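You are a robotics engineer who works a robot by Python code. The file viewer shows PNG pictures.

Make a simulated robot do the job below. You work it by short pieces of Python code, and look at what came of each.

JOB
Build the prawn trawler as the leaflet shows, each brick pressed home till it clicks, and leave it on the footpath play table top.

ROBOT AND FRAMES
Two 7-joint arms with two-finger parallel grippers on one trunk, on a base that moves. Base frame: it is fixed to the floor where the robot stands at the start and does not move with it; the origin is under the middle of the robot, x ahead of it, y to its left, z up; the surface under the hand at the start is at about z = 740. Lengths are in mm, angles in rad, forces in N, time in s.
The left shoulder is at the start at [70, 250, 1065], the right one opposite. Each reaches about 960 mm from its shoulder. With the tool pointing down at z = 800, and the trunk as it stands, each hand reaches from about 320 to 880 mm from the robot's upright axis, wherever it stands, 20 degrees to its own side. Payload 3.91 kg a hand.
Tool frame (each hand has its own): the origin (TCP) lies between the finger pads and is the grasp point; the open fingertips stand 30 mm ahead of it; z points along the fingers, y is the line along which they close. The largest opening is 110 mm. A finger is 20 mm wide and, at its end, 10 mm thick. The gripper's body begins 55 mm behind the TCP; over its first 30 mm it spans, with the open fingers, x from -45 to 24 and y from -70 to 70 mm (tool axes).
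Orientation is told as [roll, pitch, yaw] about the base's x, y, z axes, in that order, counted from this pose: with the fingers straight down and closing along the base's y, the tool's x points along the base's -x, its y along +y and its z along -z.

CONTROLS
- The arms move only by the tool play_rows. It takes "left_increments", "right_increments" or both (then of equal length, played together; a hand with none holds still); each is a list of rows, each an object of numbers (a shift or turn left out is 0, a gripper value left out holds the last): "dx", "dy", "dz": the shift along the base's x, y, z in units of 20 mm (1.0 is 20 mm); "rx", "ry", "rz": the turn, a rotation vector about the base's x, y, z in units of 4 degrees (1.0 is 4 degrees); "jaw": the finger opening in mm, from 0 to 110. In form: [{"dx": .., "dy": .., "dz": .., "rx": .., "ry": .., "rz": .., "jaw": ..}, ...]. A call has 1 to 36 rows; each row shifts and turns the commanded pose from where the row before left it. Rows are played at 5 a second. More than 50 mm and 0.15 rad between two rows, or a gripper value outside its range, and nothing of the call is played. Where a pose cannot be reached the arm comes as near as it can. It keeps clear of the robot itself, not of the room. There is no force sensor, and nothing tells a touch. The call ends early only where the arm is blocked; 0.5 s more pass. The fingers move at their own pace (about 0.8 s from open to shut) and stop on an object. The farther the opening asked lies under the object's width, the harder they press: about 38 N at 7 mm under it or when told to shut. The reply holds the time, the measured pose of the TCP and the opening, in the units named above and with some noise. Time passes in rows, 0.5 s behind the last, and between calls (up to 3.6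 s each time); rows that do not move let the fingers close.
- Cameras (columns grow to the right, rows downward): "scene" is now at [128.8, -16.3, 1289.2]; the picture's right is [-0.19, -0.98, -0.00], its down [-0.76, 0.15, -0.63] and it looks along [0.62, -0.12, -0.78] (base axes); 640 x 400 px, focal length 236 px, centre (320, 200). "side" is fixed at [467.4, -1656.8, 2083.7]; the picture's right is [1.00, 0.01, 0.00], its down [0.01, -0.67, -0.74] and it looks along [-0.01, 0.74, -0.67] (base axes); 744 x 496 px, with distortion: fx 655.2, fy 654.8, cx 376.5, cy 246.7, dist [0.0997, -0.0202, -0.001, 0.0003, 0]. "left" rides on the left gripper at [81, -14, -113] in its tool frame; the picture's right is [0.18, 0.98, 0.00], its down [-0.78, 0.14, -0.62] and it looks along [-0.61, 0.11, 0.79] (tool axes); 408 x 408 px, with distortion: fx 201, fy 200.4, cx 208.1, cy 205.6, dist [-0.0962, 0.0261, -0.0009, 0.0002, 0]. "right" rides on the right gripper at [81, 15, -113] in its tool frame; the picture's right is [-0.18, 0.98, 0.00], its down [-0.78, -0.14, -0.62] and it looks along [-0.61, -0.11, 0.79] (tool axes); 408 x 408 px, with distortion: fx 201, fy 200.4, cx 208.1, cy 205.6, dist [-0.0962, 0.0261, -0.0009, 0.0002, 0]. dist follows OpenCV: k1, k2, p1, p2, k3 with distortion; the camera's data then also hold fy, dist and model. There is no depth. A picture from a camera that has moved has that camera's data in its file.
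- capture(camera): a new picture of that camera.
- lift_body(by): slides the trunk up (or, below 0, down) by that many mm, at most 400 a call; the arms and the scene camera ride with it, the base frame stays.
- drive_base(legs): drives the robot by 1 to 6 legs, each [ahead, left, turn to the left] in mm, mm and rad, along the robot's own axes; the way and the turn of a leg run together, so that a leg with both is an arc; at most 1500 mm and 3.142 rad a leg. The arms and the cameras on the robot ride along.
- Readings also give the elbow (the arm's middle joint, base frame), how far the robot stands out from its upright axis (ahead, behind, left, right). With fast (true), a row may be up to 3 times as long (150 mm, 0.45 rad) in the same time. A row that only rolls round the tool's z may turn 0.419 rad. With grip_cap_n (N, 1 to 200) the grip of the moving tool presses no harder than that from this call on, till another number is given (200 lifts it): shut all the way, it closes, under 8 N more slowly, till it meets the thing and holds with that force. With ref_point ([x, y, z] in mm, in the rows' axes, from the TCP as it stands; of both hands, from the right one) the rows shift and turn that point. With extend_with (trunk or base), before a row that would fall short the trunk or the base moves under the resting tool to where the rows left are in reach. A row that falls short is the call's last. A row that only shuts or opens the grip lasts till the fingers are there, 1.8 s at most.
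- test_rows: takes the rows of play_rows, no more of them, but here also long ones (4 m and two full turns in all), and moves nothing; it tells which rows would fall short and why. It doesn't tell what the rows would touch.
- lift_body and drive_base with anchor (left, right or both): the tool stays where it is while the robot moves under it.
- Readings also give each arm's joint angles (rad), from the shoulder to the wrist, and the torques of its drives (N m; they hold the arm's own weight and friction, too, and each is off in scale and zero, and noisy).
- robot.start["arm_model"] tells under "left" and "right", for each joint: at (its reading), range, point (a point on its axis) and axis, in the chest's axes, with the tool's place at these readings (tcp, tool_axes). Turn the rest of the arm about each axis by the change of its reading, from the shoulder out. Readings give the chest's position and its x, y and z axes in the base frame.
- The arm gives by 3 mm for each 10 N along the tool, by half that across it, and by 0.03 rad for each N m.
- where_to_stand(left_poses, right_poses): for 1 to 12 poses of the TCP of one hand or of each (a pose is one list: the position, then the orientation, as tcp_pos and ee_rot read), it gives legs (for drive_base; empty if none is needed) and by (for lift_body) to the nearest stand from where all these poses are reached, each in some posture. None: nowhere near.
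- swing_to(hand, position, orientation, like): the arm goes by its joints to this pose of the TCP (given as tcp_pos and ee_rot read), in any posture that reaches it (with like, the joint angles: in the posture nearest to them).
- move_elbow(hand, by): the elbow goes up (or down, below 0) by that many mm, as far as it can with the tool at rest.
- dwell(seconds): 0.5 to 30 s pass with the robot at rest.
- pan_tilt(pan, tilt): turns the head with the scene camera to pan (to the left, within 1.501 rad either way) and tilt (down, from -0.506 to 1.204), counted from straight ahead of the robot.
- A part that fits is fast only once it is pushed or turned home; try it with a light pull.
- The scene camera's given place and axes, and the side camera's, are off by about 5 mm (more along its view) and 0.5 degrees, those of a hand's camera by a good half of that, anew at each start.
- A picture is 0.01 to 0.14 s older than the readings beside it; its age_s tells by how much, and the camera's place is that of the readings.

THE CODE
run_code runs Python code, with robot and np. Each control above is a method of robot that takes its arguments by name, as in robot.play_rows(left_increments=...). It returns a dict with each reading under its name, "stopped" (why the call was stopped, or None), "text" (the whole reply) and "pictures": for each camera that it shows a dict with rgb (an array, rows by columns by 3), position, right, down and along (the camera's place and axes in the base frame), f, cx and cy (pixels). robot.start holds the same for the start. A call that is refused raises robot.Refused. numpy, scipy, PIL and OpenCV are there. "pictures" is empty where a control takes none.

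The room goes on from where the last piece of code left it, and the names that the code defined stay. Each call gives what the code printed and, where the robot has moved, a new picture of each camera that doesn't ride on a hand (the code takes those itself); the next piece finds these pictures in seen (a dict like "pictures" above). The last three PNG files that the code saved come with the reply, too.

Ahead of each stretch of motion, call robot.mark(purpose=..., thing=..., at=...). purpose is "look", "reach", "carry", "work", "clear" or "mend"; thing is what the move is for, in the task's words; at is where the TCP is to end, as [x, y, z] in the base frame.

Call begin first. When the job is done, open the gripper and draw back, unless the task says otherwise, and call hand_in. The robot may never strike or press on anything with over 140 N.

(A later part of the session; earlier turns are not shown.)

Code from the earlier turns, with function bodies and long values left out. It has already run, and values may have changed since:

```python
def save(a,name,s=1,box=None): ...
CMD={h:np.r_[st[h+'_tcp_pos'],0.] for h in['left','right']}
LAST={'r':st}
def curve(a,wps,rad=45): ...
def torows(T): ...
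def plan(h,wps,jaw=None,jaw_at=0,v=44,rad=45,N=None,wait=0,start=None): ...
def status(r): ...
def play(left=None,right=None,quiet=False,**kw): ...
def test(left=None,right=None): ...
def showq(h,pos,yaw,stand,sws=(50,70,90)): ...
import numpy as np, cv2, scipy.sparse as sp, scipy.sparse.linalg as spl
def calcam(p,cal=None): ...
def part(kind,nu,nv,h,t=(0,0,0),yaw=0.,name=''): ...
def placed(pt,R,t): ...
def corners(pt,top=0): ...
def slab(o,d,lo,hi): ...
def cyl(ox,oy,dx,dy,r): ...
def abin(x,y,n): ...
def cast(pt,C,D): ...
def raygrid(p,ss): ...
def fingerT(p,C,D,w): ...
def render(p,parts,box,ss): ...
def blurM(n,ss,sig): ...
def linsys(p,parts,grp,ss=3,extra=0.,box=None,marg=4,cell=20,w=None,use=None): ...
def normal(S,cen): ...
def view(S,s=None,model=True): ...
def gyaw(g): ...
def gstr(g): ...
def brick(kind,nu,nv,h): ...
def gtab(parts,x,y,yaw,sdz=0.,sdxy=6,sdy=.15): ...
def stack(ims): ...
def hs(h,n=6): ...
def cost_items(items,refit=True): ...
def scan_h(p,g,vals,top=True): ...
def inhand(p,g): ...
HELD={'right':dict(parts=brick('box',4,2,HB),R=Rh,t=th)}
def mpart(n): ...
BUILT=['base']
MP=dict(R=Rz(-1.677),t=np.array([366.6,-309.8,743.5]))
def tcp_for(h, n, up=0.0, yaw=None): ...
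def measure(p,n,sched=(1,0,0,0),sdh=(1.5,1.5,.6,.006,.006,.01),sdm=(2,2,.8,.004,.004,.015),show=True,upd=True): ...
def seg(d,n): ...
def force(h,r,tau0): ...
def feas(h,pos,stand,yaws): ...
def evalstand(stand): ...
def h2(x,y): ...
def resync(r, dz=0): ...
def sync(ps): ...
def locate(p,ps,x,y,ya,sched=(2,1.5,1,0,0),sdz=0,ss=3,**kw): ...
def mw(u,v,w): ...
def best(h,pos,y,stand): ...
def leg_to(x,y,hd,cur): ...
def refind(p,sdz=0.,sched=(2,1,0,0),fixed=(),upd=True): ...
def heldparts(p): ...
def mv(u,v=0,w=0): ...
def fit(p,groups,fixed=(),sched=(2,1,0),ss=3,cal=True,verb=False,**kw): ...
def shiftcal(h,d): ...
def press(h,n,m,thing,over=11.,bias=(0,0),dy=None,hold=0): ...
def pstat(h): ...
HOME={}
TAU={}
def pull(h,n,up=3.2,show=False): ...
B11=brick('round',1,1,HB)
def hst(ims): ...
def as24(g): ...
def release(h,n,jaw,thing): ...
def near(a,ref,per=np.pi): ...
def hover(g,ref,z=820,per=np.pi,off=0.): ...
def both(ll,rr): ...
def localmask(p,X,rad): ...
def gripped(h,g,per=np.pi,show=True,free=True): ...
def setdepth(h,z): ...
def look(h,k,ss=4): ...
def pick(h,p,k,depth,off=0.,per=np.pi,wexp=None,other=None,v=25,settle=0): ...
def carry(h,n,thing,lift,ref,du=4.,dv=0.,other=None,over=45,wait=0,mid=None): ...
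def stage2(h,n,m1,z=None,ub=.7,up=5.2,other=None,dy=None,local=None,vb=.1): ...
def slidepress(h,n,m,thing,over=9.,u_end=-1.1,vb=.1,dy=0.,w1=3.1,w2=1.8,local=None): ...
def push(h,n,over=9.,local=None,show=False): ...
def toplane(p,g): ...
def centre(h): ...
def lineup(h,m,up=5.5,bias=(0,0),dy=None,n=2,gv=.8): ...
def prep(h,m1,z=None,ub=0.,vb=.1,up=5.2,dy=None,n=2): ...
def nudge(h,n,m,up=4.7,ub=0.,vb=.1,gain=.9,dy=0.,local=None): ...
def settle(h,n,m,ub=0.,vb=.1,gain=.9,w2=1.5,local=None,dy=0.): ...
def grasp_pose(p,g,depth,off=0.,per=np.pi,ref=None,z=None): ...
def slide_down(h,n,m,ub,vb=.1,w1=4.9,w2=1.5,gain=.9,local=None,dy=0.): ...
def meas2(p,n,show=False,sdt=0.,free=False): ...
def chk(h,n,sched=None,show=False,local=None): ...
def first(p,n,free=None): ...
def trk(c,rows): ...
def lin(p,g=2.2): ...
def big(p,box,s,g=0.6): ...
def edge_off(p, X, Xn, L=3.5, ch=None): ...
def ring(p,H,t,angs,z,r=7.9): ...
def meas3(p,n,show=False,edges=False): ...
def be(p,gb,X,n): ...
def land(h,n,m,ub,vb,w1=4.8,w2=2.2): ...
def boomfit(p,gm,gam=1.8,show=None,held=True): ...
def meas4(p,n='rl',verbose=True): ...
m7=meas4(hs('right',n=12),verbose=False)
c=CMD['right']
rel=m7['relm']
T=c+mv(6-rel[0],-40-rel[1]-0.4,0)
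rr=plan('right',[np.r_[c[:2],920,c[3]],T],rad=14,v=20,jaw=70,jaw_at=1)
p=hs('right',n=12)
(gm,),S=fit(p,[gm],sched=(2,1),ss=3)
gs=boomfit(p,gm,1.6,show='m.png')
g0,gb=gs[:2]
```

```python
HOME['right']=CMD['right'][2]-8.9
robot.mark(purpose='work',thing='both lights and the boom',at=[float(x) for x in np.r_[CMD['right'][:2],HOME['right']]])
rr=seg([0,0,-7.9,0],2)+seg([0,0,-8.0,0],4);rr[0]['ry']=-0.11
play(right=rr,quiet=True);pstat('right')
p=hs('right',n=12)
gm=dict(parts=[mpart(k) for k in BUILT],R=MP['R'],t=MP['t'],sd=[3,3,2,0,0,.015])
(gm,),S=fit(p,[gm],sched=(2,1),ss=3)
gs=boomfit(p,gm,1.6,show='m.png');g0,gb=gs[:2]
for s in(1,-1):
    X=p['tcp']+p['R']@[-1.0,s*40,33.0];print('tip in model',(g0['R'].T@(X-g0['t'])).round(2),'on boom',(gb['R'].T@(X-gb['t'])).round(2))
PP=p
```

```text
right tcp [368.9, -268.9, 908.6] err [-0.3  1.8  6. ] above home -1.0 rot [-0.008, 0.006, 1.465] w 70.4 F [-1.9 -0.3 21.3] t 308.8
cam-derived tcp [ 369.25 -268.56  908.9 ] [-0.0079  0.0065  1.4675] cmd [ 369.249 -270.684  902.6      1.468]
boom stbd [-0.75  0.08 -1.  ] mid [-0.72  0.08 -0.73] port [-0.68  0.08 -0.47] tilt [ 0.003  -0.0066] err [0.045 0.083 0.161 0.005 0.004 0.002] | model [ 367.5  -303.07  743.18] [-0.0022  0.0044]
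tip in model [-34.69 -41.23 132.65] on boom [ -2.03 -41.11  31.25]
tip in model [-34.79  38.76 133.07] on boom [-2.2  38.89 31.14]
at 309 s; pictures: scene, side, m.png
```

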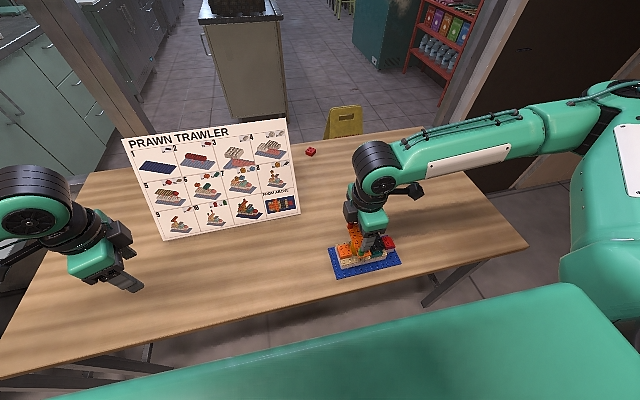

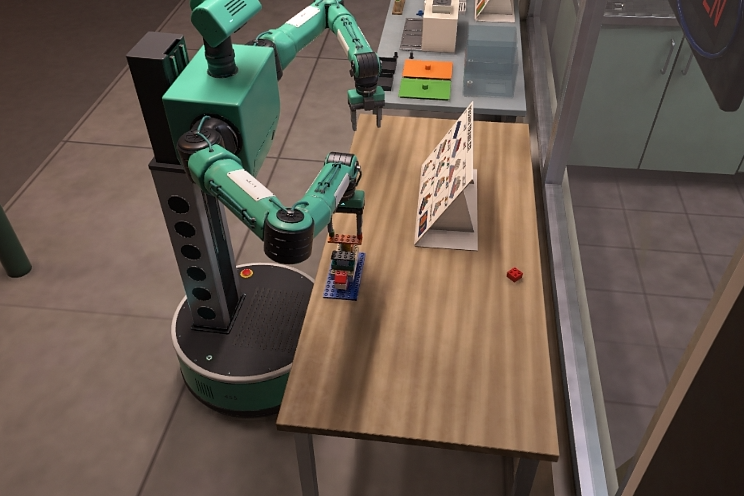

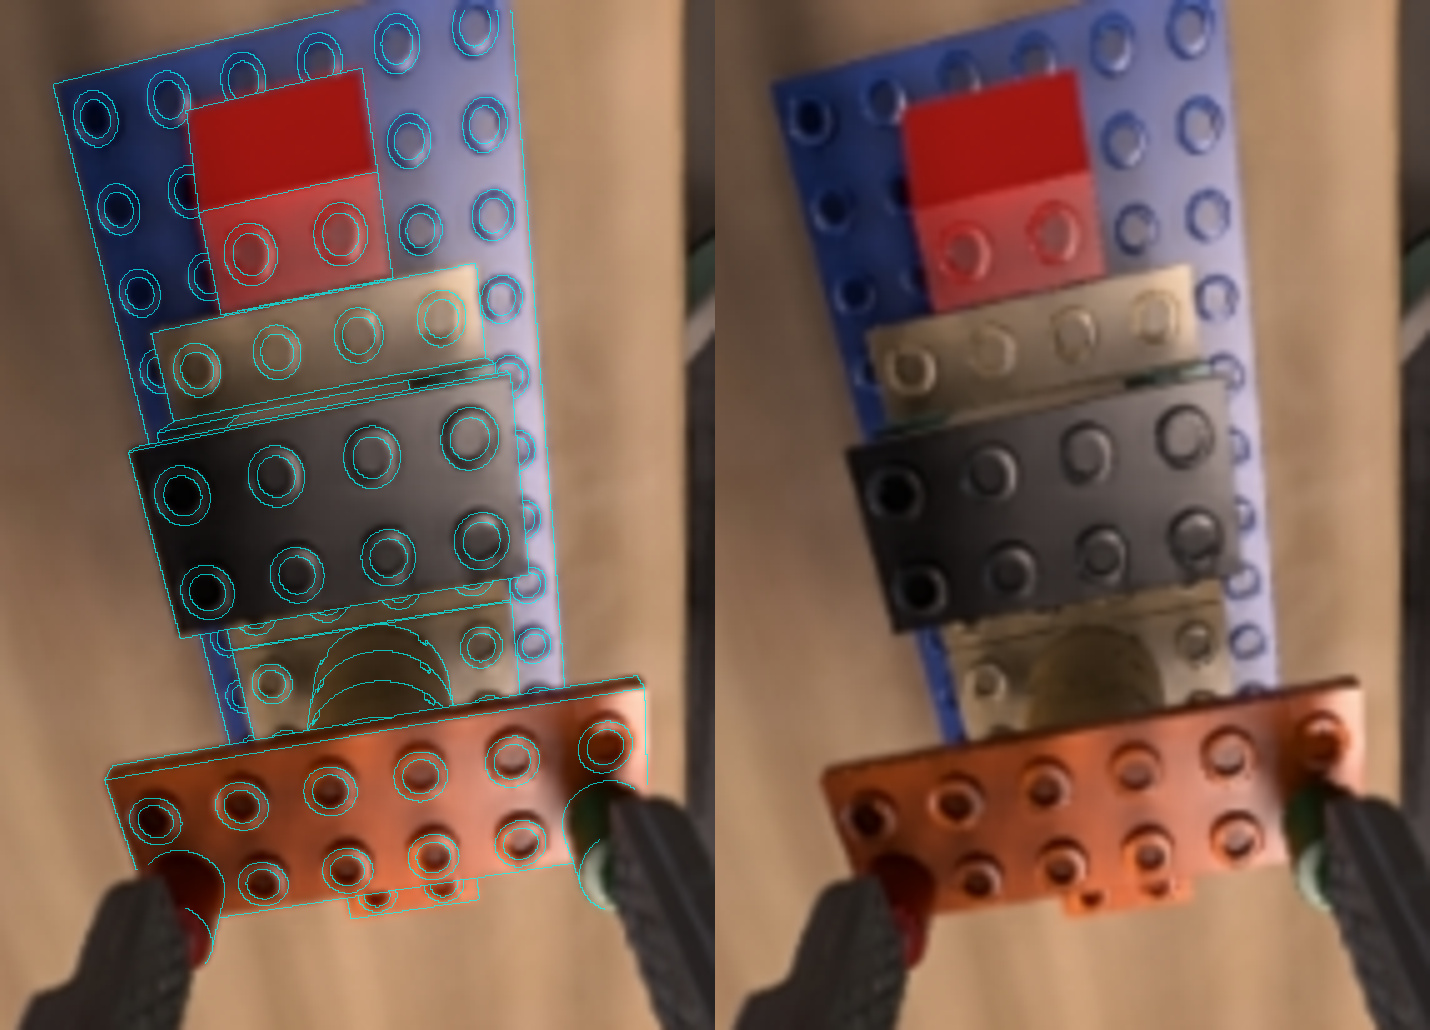

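```python
play(right=seg([0,0,-3.5,0],3),quiet=True);pstat('right')
p=hs('right',n=12)
gs=boomfit(p,gs[0],1.6,show='m.png');g0,gb=gs[:2]
for s in(1,-1):
    X=p['tcp']+p['R']@[-1.0,s*40,33.0];print('tip in model',(g0['R'].T@(X-g0['t'])).round(2),'on boom',(gb['R'].T@(X-gb['t'])).round(2))
```

```text
right tcp [368.4, -268.8, 908.3] err [-0.8  1.9  9.2] above home -1.3 rot [-0.012, 0.003, 1.466] w 70.8 F [-1.8 -1.2 29.3] t 309.7
cam-derived tcp [ 367.46 -267.72  908.42] [-0.0122  0.0045  1.47  ] cmd [ 369.249 -270.684  899.1      1.468]
boom stbd [-1.72  0.49 -3.15] mid [-1.44  0.48 -2.24] port [-1.15  0.47 -1.33] tilt [ 0.005  -0.0228] err [0.048 0.085 0.168 0.005 0.004 0.002] | model [ 366.22 -302.51  743.23] [-0.0028  0.0049]
tip in model [-34.91 -41.49 132.  ] on boom [ -1.34 -41.24  32.78]
tip in model [-35.04  38.51 132.72] on boom [-2.04 38.75 31.68]
at 310 s; pictures: scene, side, m.png
```

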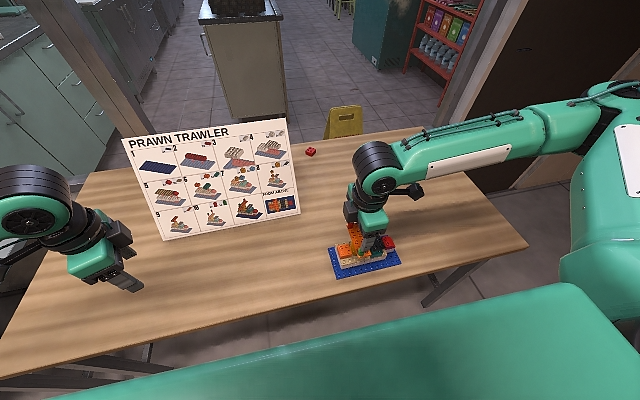

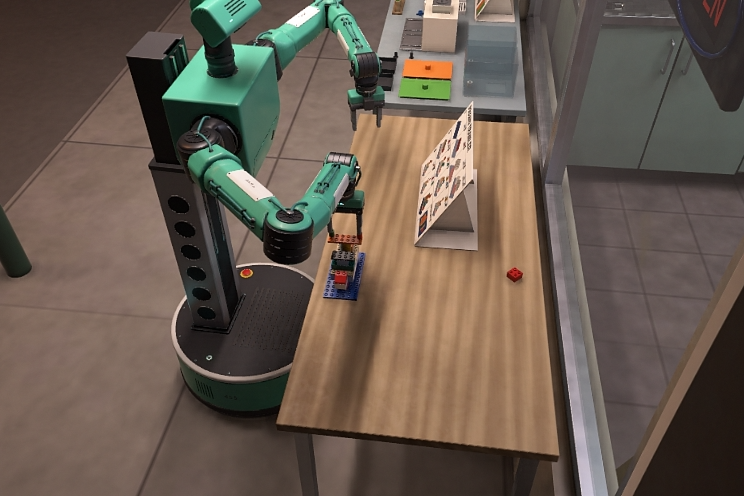

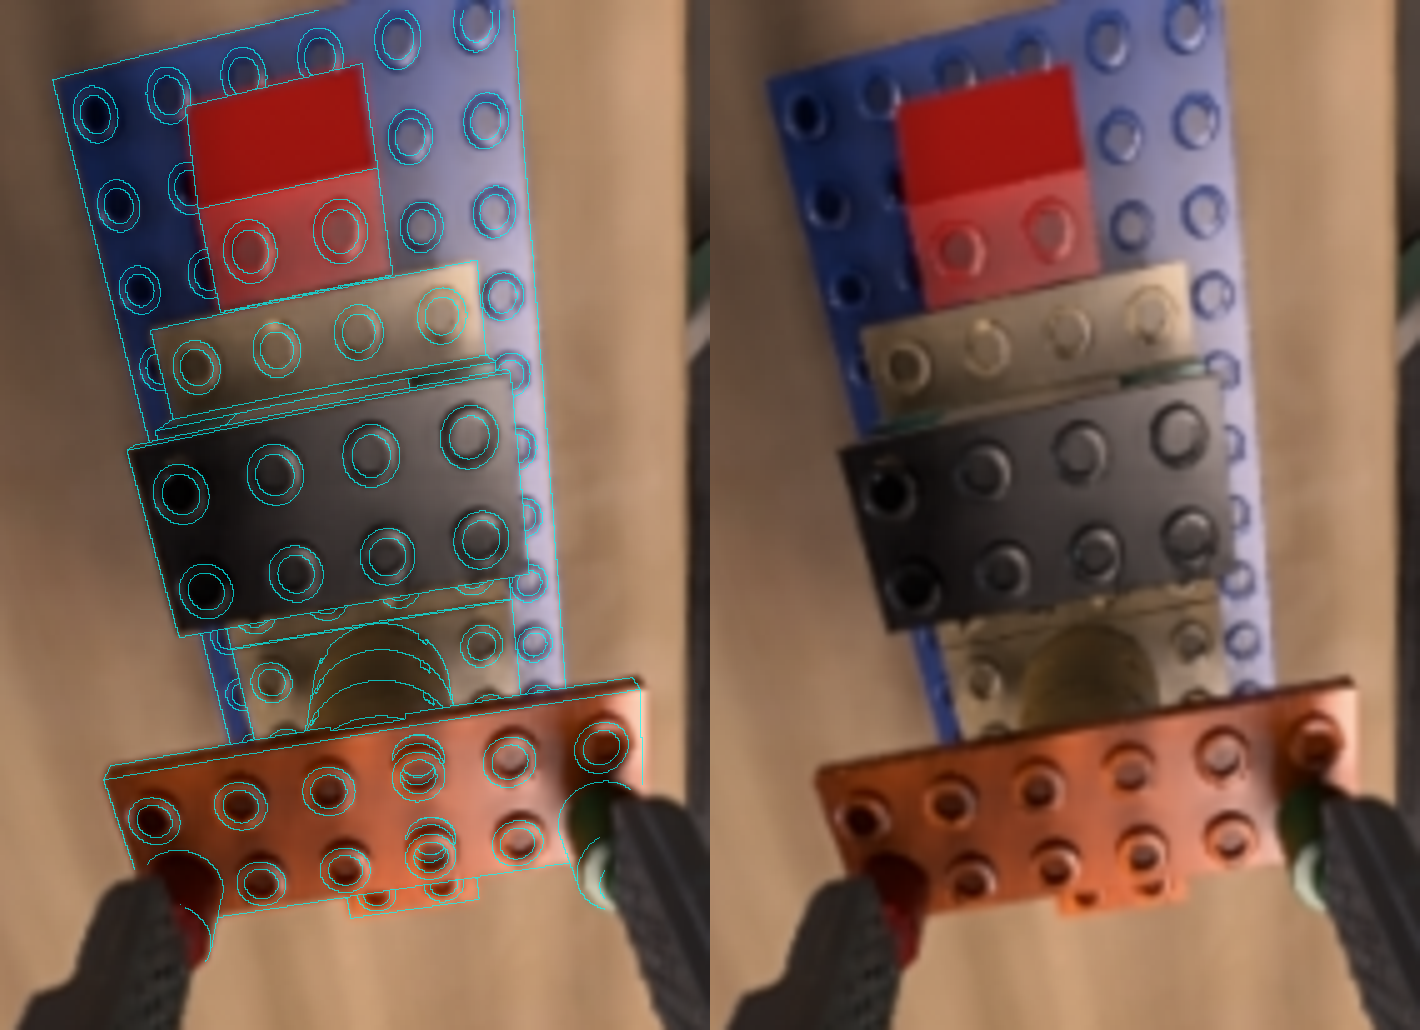

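```python
robot.mark(purpose='clear',thing='prawn trawler',at=[float(x) for x in np.r_[CMD['right'][:2],950]])
c=CMD['right'];rr=seg([0,0,12,0],3)+plan('right',[np.r_[c[:2],950,c[3]]],v=22,start=c+[0,0,12,0]);rr[4]['jaw']=110.
play(right=rr)
p=hs('right',n=20);PF=p
gm=dict(parts=[mpart(k) for k in BUILT],R=MP['R'],t=MP['t'],sd=[3,3,2,0,0,.015])
(gm,),S=fit(p,[gm],sched=(2,1),ss=3)
gm['sd']=[3,3,2,.004,.004,.015];(gm,),S=fit(lin(p,1.6),[gm],sched=(0,),ss=4);print(gstr(gm));S['p']=calcam(p);save(view(S),'m.png')
for gam in(1,1.6,2.2): gs=boomfit(p,gm,gam)
```

```text
left tcp [423.4, 201.7, 951.4] err [3.4 1.7 1.4] rot [-0.002, 0.0, -1.306] w 70.4 q [ 1.72  1.3  -1.76  2.41  1.57 -1.51 -0.04] elb [ 291.  549. 1163.]
right tcp [368.4, -270.1, 947.5] err [-0.8  0.6 -2.5] rot [-0.01, 0.008, 1.467] w 110.0 q [ 1.75  0.82 -1.79  2.35  1.58 -1.43 -0.1 ] elb [ 273. -620. 1193.]
t 312.0 chest [1.9, -46.3, 1146.6] base [-0.1, -46.2, -0.15] stopped None
cam-derived tcp [ 369.56 -269.21  947.17] [-0.0099  0.0085  1.4674] cmd [ 369.249 -270.684  950.       1.468]
t [ 368.22 -304.24  742.61] yaw -1.6786 tilt [-0.0057  0.0081] err [0.045 0.041 0.11  0.001] step [ 0.001 -0.002  0.013 -0.   ]
boom stbd [-0.46 -0.28  0.11] mid [-0.35 -0.28  0.37] port [-0.24 -0.28  0.63] tilt [ 0.0041 -0.0066] err [0.053 0.073 0.189 0.003 0.004 0.002] | model [ 368.14 -304.28  741.88] [-0.0027  0.0071]
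boom stbd [-0.46 -0.18 -0.37] mid [-0.33 -0.18 -0.04] port [-0.2  -0.18  0.28] tilt [-0.0032 -0.0081] err [0.051 0.075 0.189 0.004 0.004 0.002] | model [ 368.21 -304.24  742.21] [-0.0042  0.0062]
boom stbd [-0.47 -0.11 -0.42] mid [-0.35 -0.11 -0.13] port [-0.23 -0.11  0.16] tilt [-0.0054 -0.0073] err [0.05  0.079 0.194 0.004 0.004 0.002] | model [ 368.27 -304.23  742.24] [-0.0056  0.0058]
at 312 s; pictures: scene, side, m.png
```

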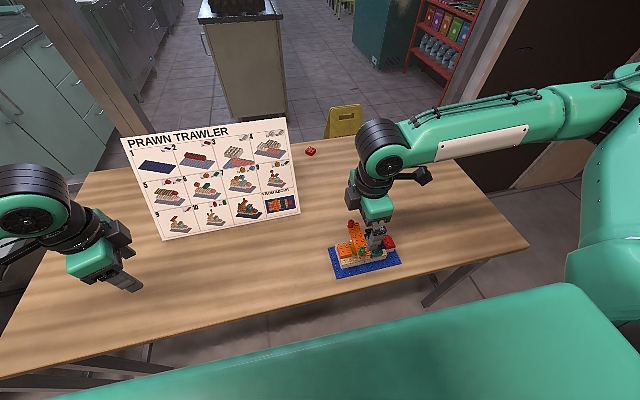

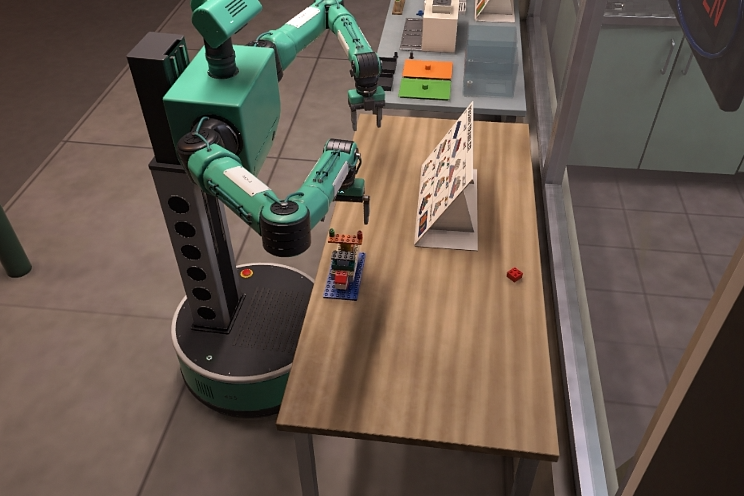

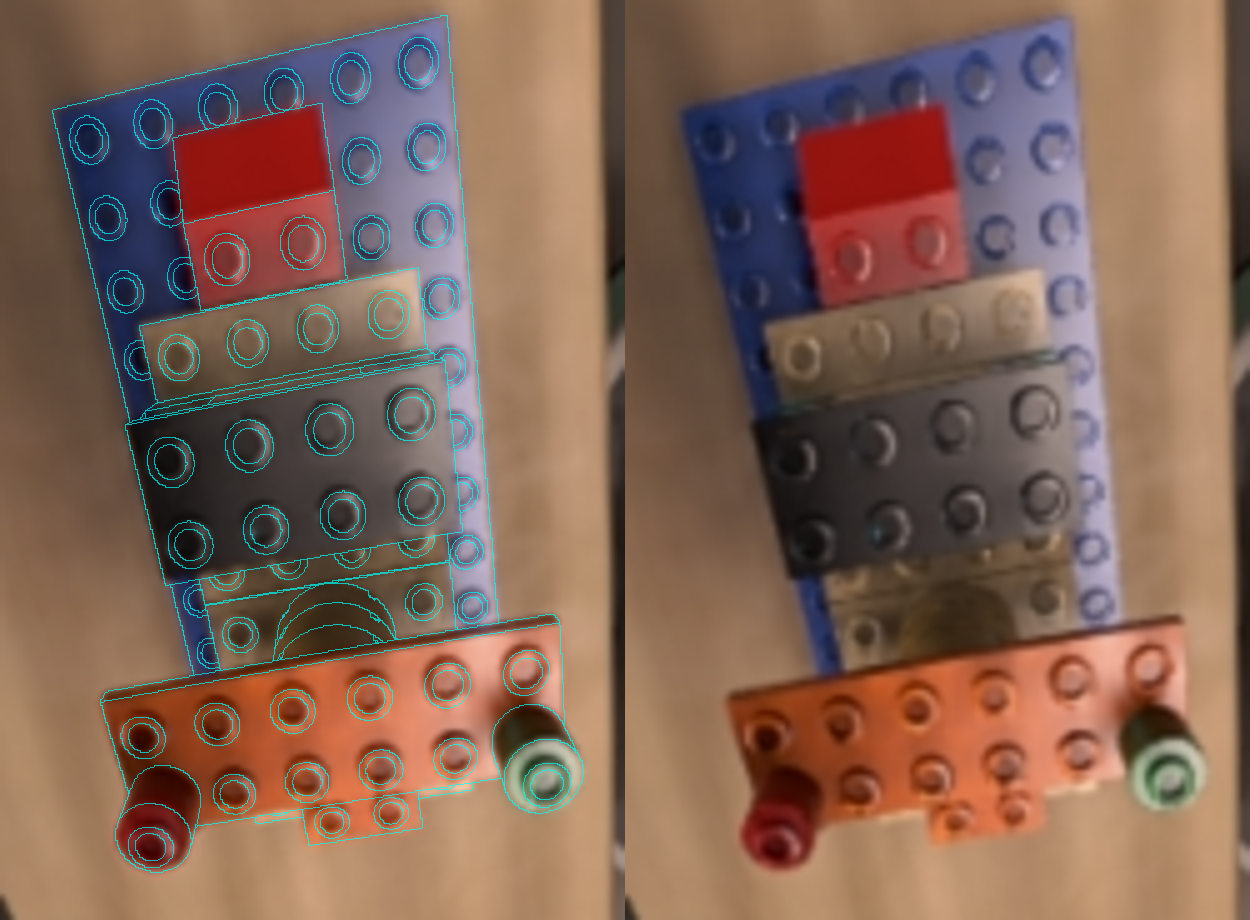

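```python
p=PF;q=lin(p,1.6);bm=mpart('boom');g0,gb=boomfit(p,gm,1.6)[:2]
gb2=dict(gb,parts=[dict(bm,t=np.zeros(3))],sd=[.2,.2,.2,.002,.002,.002])
gl_=[dict(parts=B11,R=gb['R'],t=gb['t']+gb['R']@(mpart(k)['t']-bm['t']),sd=[0,0,2,0,0,0]) for k in('gl','rl')]
gs,S=fit(q,[dict(g0,sd=[0]*6),gb2]+gl_,sched=(0,),ss=4)
for k,g in zip(('gl','rl'),gs[2:]): print(k,(gs[1]['R'].T@(g['t']-gs[1]['t'])+bm['t']-mpart(k)['t']).round(2),g['err'][2].round(2))
robot.mark(purpose='clear',thing='prawn trawler',at=[490.,-500.,955.])
both(None,plan('right',[(490,-500,955,1.1)]))
cs=[robot.capture(camera='scene')['pictures']['scene'] for i in range(8)];cd=[robot.capture(camera='side')['pictures']['side'] for i in range(8)]
sc_=dict(cs[-1],img=np.mean([c['rgb'] for c in cs],0));sd_=dict(cd[-1],img=np.mean([c['rgb'] for c in cd],0))
a=big(sc_,(315,205,415,290),8,.9);b=big(sd_,(300,222,385,307),8,.9)
save(np.hstack([a,b]),'a.png')
pr=hs('right');save(pr['rgb'],'b.png',2)
```

```text
boom stbd [-0.46 -0.18 -0.37] mid [-0.33 -0.18 -0.04] port [-0.2  -0.18  0.28] tilt [-0.0032 -0.0081] err [0.051 0.075 0.189 0.004 0.004 0.002] | model [ 368.21 -304.24  742.21] [-0.0042  0.0062]
gl [-0.02  0.03  0.04] 0.11
rl [ 0.04  0.03 -0.32] 0.19
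every row is in reach 0 9
left tcp [423.3, 201.4, 951.4] err [3.3 1.4 1.4] rot [-0.002, 0.0, -1.306] w 70.4 q [ 1.72  1.3  -1.76  2.41  1.57 -1.51 -0.04] elb [ 291.  549. 1163.]
right tcp [488.5, -501.4, 953.5] err [-1.5 -1.4 -1.5] rot [-0.016, 0.011, 1.101] w 110.0 q [ 1.76  1.12 -1.81  1.86  1.61 -1.48 -0.53] elb [ 165. -682. 1176.]
t 314.4 chest [1.9, -46.6, 1146.4] base [-0.1, -46.2, -0.15] stopped None
cam-derived tcp [ 488.42 -500.9   953.01] [-0.0163  0.0118  1.1004] cmd [ 490.  -500.   955.     1.1]
at 314 s; pictures: scene, side, a.png, b.png
```

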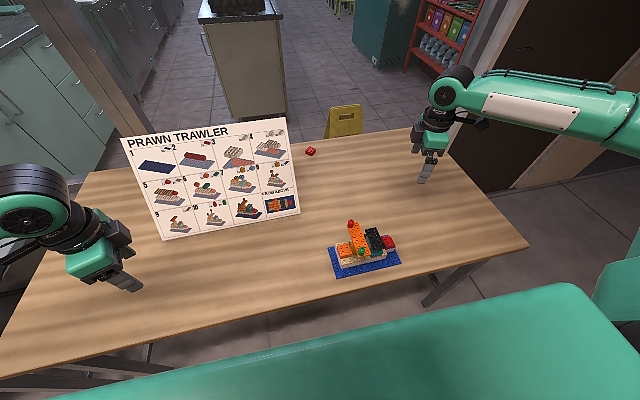

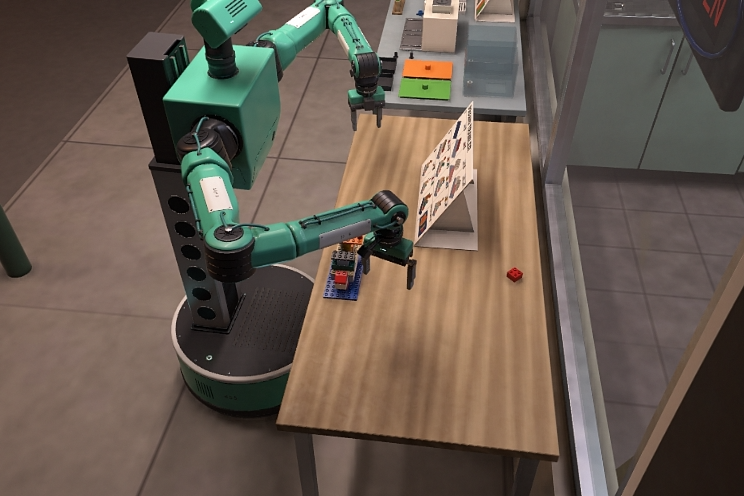

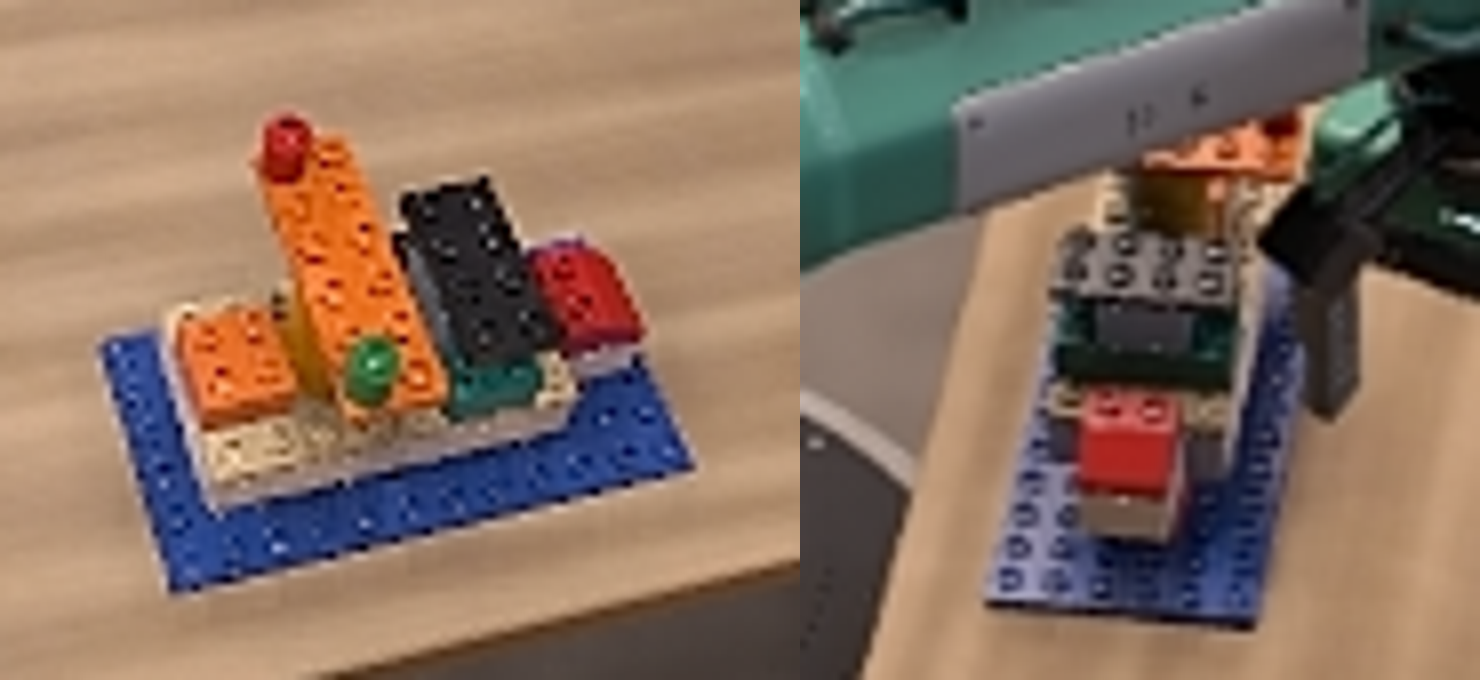

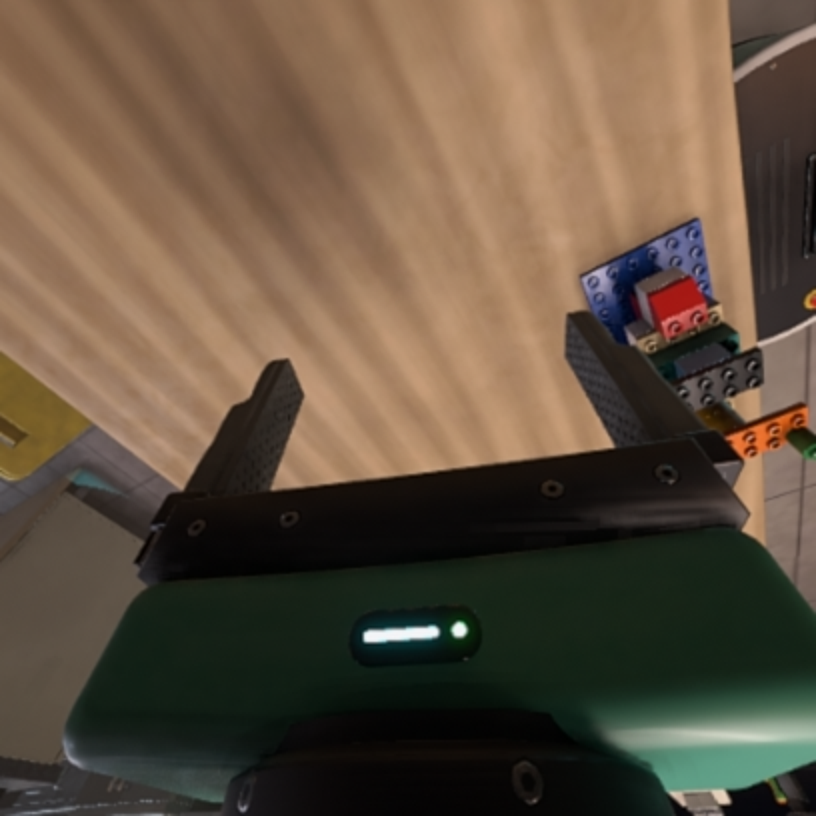

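Request:
hand_in()

```text
Handed in.
```

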